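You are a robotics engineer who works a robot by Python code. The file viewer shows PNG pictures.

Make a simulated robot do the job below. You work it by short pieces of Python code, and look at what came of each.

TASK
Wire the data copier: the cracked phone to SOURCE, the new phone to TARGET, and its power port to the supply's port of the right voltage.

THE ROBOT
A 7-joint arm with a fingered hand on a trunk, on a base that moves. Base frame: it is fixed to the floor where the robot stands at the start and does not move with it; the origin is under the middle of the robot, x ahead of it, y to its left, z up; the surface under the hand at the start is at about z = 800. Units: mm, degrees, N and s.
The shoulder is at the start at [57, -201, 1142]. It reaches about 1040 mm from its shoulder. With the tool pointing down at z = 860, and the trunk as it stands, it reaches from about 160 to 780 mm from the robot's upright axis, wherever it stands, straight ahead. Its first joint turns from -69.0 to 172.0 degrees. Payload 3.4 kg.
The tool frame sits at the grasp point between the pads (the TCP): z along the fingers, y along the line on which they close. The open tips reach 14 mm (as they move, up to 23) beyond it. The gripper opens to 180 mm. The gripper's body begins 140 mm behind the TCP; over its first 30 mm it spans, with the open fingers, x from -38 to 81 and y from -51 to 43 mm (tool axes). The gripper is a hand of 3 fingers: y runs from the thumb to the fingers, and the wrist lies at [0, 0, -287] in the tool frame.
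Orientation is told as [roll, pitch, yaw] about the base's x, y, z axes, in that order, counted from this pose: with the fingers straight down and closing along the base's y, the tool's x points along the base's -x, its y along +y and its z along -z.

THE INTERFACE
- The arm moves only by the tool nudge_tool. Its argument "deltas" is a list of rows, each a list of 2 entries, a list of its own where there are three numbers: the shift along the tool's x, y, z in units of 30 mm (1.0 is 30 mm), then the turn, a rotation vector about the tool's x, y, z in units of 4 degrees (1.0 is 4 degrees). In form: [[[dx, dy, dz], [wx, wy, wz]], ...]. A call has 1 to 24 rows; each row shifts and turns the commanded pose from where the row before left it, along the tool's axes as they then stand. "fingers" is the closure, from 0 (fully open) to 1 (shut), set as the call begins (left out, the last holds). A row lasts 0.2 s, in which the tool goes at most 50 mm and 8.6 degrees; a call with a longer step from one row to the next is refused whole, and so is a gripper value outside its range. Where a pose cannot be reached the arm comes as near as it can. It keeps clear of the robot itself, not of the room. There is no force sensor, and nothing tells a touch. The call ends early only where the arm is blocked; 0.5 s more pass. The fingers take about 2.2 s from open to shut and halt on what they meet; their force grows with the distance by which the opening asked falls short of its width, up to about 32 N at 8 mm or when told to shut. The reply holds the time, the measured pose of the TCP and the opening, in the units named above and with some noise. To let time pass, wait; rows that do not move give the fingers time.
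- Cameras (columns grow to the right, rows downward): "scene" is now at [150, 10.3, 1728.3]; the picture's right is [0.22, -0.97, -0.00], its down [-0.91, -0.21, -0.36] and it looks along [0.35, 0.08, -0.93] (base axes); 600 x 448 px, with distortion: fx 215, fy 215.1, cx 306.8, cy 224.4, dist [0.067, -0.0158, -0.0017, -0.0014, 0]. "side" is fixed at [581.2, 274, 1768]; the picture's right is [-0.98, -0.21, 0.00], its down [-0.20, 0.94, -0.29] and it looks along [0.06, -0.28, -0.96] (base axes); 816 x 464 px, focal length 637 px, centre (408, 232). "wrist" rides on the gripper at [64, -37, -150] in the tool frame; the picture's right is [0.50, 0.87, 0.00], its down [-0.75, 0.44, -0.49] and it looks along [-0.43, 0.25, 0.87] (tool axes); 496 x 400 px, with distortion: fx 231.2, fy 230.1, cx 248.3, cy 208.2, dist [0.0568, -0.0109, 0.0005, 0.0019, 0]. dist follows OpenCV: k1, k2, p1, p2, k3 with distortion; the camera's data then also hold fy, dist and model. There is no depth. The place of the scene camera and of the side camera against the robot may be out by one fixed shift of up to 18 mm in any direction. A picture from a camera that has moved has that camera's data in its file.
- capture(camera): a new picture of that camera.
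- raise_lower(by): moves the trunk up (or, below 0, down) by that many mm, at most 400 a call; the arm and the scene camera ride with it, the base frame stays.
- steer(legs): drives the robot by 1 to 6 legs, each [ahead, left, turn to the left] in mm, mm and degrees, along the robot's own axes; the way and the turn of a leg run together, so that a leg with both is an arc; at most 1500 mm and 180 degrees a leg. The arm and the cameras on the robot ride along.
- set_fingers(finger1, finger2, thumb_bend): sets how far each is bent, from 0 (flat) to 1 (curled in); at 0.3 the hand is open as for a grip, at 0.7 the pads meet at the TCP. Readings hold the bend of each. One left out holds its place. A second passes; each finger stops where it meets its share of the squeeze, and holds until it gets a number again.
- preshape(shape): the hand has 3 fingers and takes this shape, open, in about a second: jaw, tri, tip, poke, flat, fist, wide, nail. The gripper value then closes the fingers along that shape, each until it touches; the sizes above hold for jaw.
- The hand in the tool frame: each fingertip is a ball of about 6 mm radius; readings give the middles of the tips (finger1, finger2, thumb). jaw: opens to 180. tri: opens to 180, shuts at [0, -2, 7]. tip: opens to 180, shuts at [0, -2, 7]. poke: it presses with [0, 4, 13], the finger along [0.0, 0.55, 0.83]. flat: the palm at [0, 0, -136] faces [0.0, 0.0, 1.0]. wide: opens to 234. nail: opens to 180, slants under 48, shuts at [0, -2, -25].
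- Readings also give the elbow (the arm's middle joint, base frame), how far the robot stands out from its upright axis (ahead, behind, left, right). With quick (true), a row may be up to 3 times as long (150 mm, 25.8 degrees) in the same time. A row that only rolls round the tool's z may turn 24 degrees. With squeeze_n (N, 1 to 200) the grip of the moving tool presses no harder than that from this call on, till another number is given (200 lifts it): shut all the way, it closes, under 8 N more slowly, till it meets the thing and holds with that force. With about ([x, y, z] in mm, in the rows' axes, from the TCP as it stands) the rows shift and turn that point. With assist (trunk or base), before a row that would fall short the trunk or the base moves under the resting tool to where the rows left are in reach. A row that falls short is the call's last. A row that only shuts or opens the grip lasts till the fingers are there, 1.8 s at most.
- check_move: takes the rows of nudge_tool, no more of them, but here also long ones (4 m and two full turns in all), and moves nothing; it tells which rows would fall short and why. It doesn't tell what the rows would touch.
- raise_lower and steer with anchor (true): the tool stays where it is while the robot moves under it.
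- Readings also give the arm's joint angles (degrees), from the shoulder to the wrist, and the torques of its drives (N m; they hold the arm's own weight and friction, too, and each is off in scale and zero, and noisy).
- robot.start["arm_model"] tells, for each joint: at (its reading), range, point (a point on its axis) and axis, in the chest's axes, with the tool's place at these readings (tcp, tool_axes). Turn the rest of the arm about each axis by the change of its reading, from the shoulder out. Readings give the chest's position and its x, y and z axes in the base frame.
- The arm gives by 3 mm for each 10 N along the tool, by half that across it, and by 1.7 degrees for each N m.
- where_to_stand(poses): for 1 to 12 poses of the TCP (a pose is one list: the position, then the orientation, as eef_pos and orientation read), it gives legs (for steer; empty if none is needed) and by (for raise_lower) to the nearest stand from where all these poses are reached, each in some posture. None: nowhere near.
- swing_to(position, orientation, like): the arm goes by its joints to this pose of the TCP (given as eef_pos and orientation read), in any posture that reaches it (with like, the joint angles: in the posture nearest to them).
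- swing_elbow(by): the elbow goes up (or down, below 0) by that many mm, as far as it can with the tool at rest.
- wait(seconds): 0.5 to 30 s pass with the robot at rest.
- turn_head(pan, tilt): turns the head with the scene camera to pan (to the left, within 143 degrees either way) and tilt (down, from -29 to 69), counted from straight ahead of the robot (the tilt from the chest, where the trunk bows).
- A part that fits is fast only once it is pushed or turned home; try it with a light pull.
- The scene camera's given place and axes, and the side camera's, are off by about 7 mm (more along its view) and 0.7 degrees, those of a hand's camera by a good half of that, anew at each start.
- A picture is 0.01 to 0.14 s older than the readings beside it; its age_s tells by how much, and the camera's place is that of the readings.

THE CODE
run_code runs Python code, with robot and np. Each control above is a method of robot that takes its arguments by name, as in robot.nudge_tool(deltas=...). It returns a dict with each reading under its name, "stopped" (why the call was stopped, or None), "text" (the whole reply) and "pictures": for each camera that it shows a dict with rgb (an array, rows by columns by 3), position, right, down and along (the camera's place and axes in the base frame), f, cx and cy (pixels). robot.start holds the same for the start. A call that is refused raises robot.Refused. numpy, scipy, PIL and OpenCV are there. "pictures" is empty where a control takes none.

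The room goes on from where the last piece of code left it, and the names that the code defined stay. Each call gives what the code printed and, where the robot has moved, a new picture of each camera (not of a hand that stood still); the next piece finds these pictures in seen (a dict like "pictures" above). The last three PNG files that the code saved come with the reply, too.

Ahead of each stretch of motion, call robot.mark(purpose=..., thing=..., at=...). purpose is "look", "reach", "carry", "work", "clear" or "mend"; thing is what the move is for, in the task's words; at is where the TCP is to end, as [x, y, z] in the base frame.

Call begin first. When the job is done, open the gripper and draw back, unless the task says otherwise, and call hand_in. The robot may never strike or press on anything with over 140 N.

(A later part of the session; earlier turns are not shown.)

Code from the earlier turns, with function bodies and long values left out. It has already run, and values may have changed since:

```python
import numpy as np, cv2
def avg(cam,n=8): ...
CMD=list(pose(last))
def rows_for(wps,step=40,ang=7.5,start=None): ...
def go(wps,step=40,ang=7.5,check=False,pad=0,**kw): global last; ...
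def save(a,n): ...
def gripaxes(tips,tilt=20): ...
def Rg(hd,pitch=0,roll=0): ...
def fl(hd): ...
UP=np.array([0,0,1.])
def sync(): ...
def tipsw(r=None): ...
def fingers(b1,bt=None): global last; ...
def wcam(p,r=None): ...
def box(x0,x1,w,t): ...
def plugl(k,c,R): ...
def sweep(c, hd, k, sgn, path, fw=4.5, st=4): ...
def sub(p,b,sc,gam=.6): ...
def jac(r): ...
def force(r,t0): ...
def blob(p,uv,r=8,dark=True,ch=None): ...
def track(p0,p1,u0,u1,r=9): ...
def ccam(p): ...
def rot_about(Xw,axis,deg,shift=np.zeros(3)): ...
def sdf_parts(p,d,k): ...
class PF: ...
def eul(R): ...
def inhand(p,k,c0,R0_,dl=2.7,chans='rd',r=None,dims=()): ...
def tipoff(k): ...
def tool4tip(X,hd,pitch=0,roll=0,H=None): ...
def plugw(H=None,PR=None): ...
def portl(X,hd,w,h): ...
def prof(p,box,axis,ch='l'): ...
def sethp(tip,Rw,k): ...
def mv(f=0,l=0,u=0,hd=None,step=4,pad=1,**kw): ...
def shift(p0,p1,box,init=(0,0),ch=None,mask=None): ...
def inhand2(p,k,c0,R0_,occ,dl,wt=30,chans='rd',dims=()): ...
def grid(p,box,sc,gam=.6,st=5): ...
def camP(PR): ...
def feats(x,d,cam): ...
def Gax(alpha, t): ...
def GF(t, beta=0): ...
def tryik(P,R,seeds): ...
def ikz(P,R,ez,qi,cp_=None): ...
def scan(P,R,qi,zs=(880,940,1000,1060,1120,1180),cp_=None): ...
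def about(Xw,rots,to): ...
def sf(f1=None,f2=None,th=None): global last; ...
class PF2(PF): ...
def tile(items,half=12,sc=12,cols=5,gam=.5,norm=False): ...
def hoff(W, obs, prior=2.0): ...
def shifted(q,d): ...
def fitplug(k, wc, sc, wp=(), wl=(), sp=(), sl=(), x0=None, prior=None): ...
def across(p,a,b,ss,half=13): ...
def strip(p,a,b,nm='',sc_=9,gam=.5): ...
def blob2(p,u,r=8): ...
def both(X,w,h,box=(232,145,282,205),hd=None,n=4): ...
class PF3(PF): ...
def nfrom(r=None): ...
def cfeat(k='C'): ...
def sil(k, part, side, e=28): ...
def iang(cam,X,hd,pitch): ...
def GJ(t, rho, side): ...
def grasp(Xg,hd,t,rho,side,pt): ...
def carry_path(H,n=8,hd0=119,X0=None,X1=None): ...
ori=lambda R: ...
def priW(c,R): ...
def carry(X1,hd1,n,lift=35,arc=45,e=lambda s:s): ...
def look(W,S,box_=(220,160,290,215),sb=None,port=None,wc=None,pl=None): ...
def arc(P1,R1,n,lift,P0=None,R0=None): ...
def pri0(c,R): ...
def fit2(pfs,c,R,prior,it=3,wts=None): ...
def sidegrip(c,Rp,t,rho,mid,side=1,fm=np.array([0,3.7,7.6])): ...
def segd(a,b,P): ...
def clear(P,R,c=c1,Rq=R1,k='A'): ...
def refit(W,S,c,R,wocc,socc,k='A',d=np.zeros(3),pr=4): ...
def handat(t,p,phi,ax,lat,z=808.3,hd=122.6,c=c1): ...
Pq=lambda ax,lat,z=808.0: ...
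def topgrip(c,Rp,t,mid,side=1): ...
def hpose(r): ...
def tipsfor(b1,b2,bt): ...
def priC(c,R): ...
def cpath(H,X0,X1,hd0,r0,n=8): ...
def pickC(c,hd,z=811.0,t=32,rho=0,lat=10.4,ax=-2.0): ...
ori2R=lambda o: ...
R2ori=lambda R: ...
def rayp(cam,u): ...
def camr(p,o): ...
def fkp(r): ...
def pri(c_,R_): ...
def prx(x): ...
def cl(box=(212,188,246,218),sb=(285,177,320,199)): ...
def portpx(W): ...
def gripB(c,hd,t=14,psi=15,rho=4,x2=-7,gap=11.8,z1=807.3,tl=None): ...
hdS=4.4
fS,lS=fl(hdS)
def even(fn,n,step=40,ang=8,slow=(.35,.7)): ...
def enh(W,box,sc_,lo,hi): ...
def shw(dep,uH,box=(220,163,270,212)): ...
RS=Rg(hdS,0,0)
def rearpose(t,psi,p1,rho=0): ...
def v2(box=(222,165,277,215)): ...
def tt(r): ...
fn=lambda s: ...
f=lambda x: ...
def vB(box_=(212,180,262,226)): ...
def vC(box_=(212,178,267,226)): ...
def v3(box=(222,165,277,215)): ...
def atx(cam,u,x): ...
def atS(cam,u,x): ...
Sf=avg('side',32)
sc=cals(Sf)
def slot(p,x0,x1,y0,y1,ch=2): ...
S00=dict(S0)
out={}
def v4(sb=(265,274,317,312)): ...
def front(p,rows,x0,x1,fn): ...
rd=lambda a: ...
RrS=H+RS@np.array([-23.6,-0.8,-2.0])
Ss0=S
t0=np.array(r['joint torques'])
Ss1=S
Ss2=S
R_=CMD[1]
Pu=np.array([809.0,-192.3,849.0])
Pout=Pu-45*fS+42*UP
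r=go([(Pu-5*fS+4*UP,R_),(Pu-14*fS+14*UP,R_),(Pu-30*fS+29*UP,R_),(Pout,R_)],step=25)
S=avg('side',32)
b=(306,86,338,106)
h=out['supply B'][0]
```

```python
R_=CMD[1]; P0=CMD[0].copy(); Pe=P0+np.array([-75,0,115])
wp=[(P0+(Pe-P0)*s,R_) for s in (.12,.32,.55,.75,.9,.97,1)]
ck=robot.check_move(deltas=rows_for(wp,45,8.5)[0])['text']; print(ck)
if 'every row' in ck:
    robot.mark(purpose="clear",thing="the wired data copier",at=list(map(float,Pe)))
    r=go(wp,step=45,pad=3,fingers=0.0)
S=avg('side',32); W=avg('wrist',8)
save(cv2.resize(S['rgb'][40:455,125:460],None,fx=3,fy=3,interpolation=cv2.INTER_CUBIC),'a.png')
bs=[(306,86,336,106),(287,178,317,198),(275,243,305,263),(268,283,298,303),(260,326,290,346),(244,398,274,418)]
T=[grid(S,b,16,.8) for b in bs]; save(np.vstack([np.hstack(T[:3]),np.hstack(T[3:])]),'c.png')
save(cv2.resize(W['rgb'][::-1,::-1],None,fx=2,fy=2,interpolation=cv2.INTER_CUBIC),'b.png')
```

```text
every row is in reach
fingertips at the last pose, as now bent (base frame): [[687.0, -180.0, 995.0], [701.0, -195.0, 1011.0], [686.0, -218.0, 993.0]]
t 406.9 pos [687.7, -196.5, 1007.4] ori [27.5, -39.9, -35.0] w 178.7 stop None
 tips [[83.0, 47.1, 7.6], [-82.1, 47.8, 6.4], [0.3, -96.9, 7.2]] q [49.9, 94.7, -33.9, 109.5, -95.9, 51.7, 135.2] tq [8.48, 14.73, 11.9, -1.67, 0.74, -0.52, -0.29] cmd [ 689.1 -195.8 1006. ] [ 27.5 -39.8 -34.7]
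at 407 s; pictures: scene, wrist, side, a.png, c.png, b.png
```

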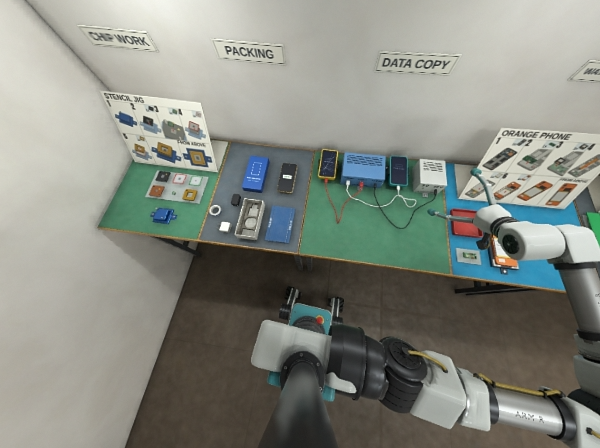

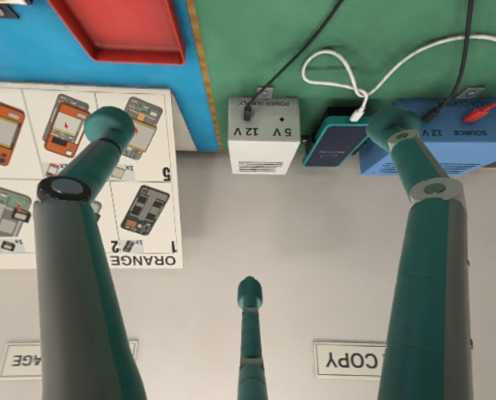

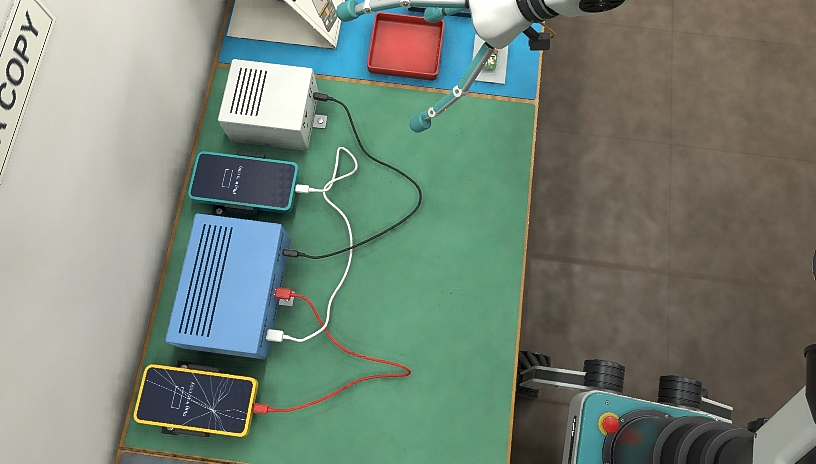

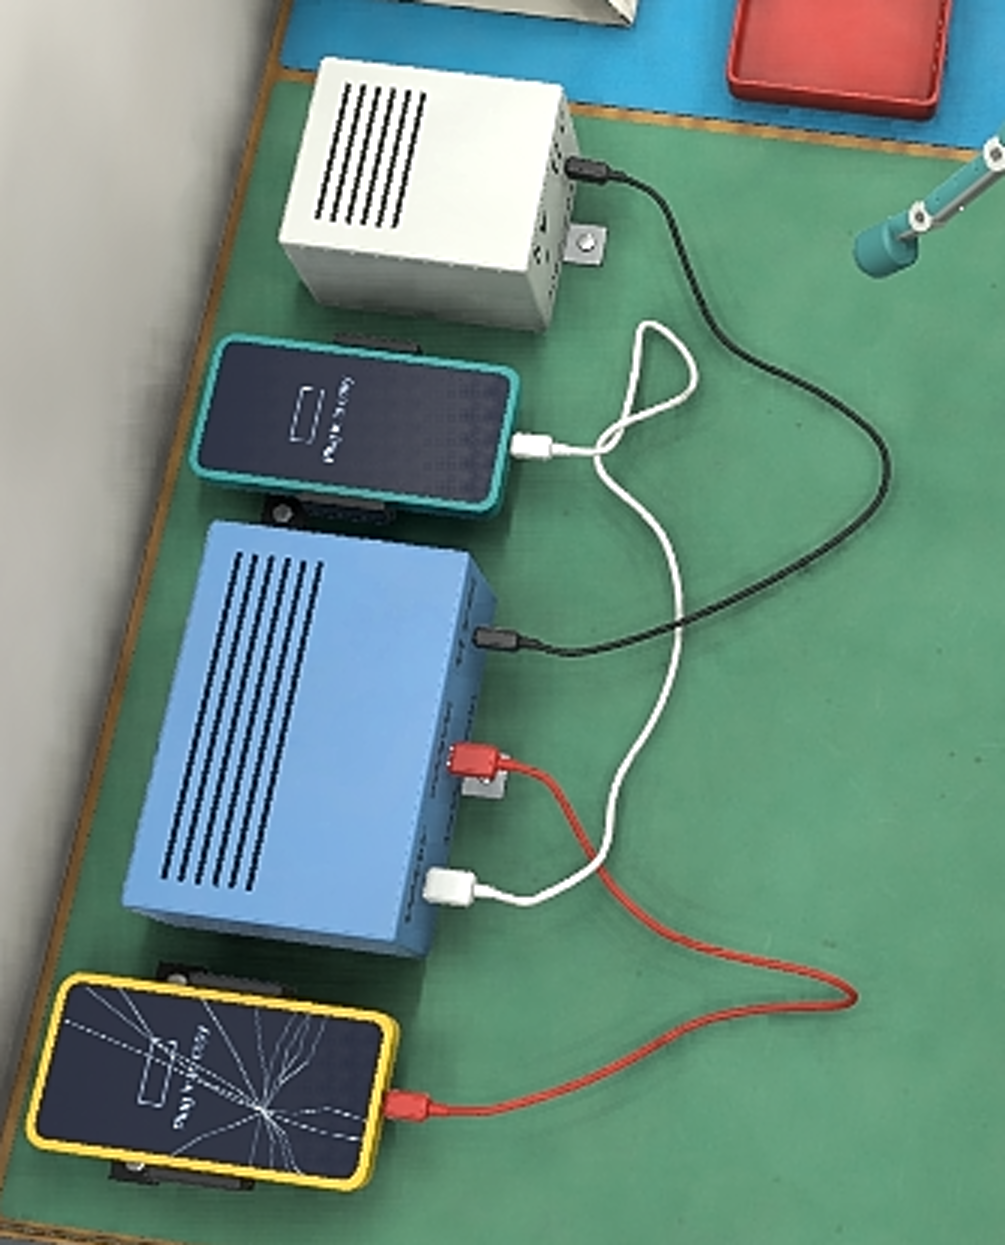

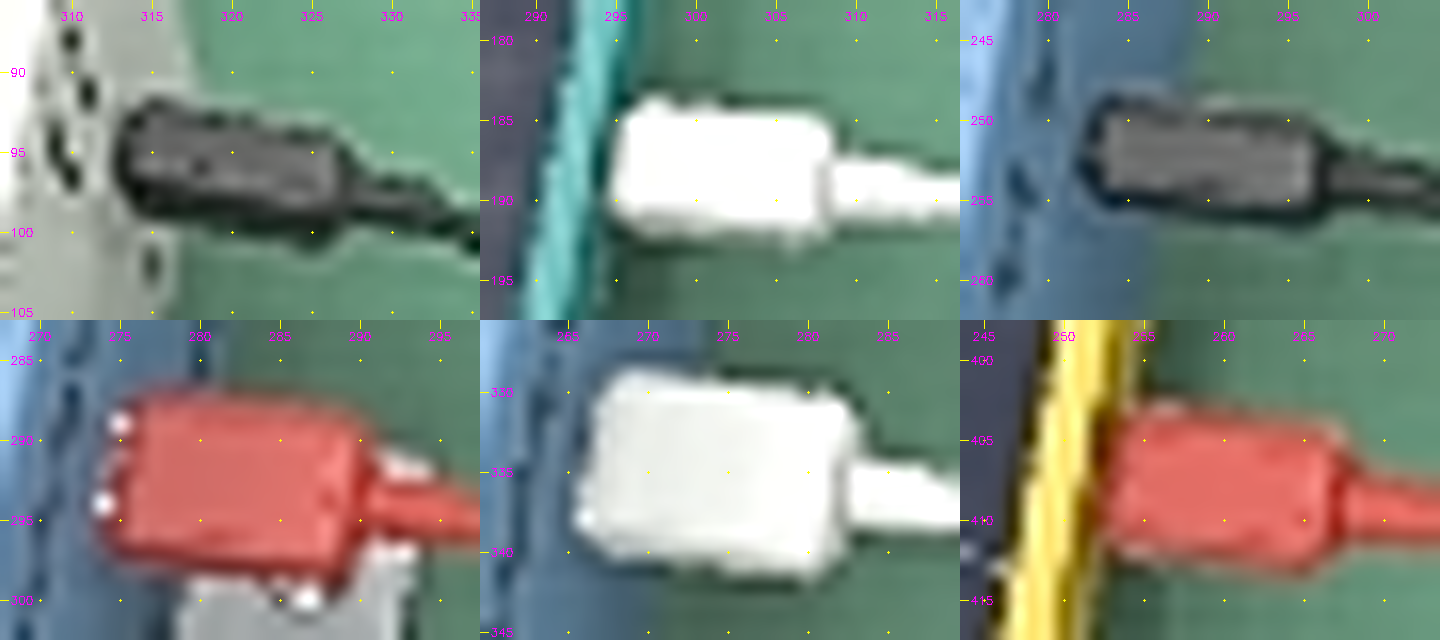

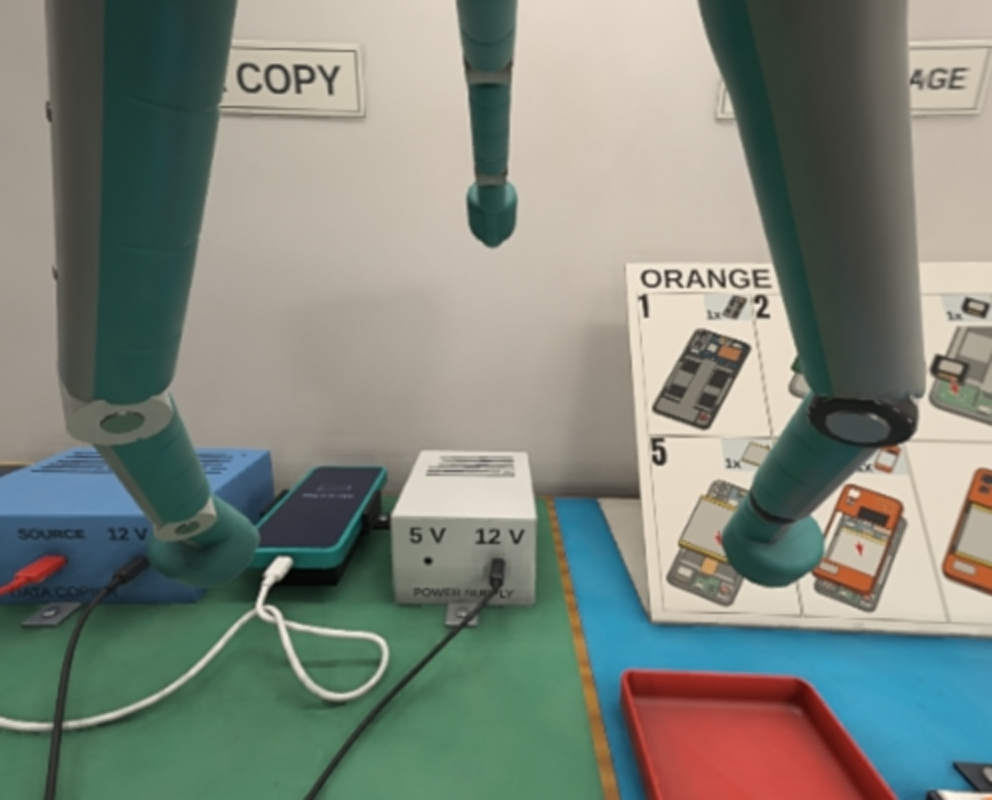

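```python
a=S00['f32']; b=S['f32']; b2_=b*(np.median(a[150:450,100:500],(0,1))/np.median(b[150:450,100:500],(0,1)))
d=np.clip(np.abs(a-b2_).max(2)*3,0,255).astype(np.uint8)
save(np.vstack([S00['rgb'],np.dstack([d]*3)]),'a.png')
sn=robot.capture(camera='scene')['pictures']['scene']['rgb']; s0=robot.start['pictures']['scene']['rgb']
save(np.vstack([cv2.resize(s0[60:330],None,fx=2,fy=2),cv2.resize(sn[60:330],None,fx=2,fy=2)]),'b.png')
```

```text
at 407 s; pictures: a.png, b.png
```

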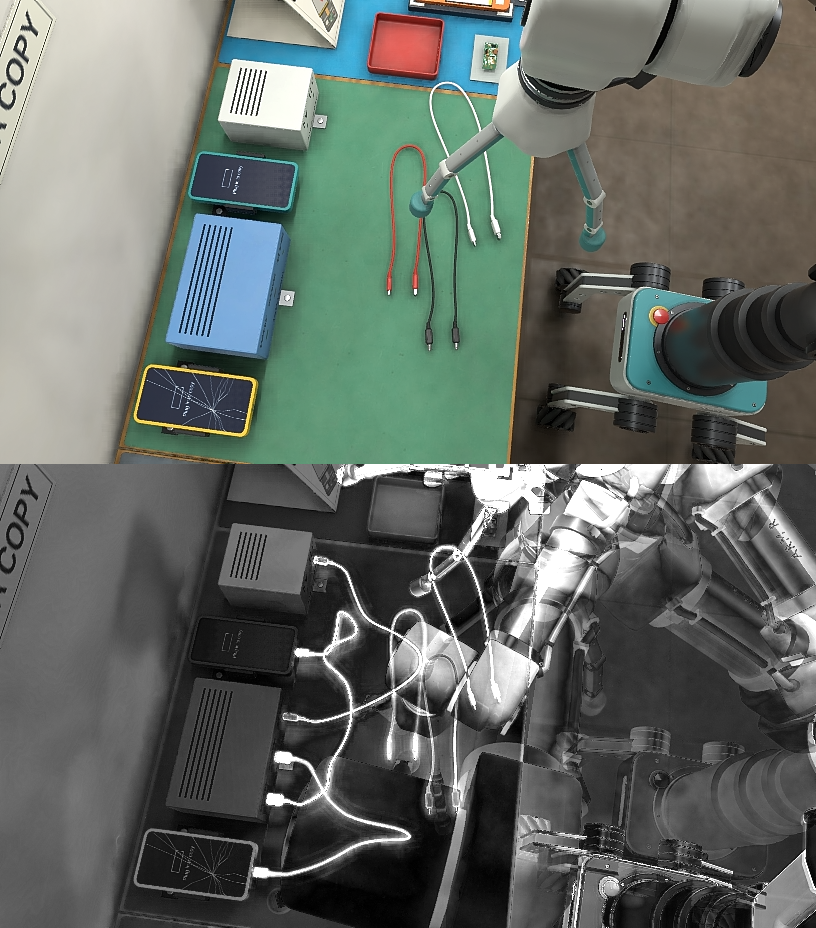

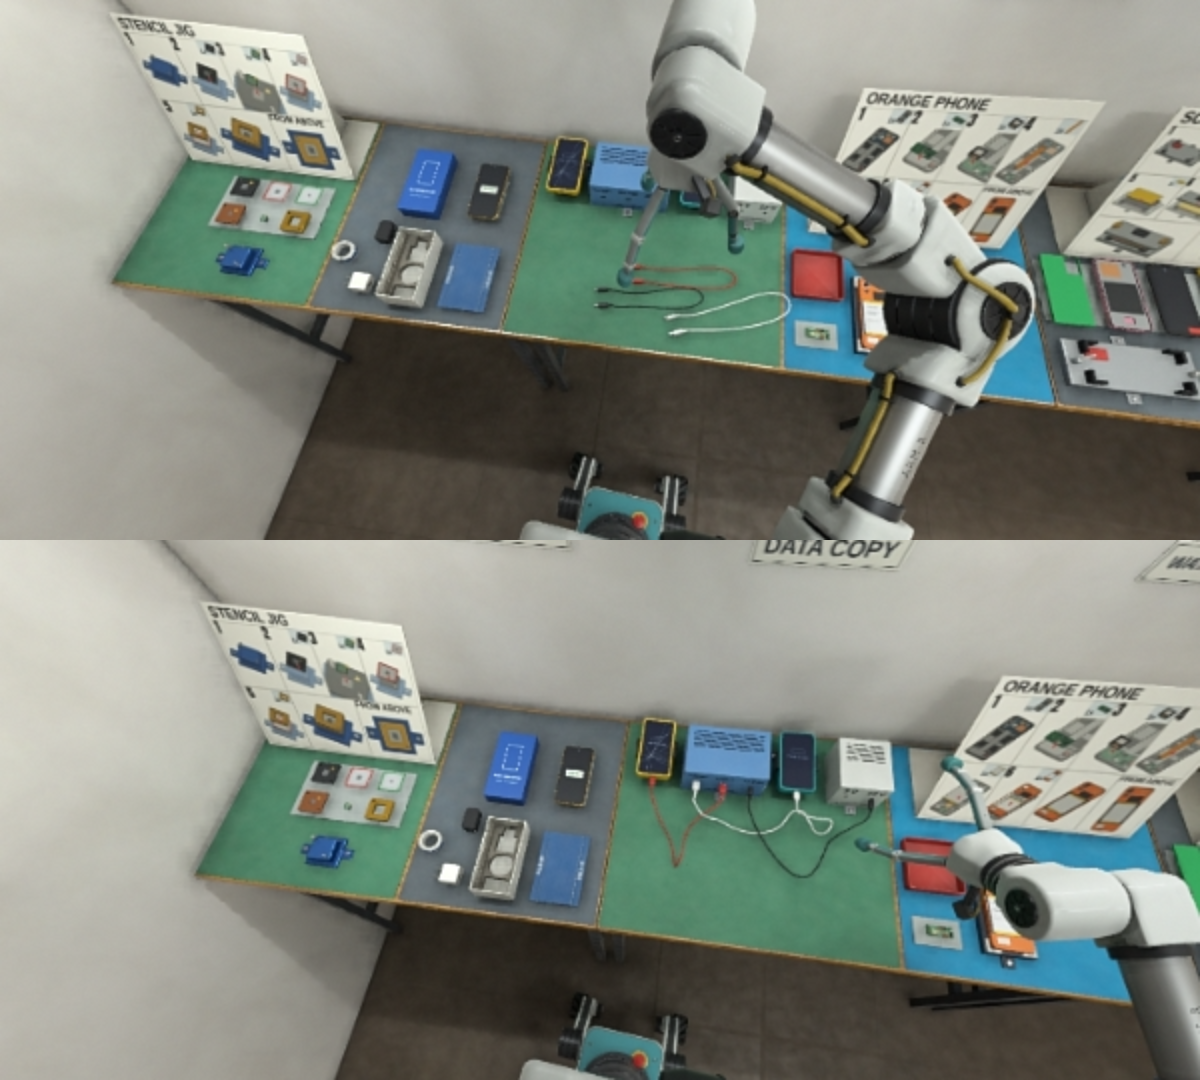

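Request:
hand_in()

```text
Handed in.
```

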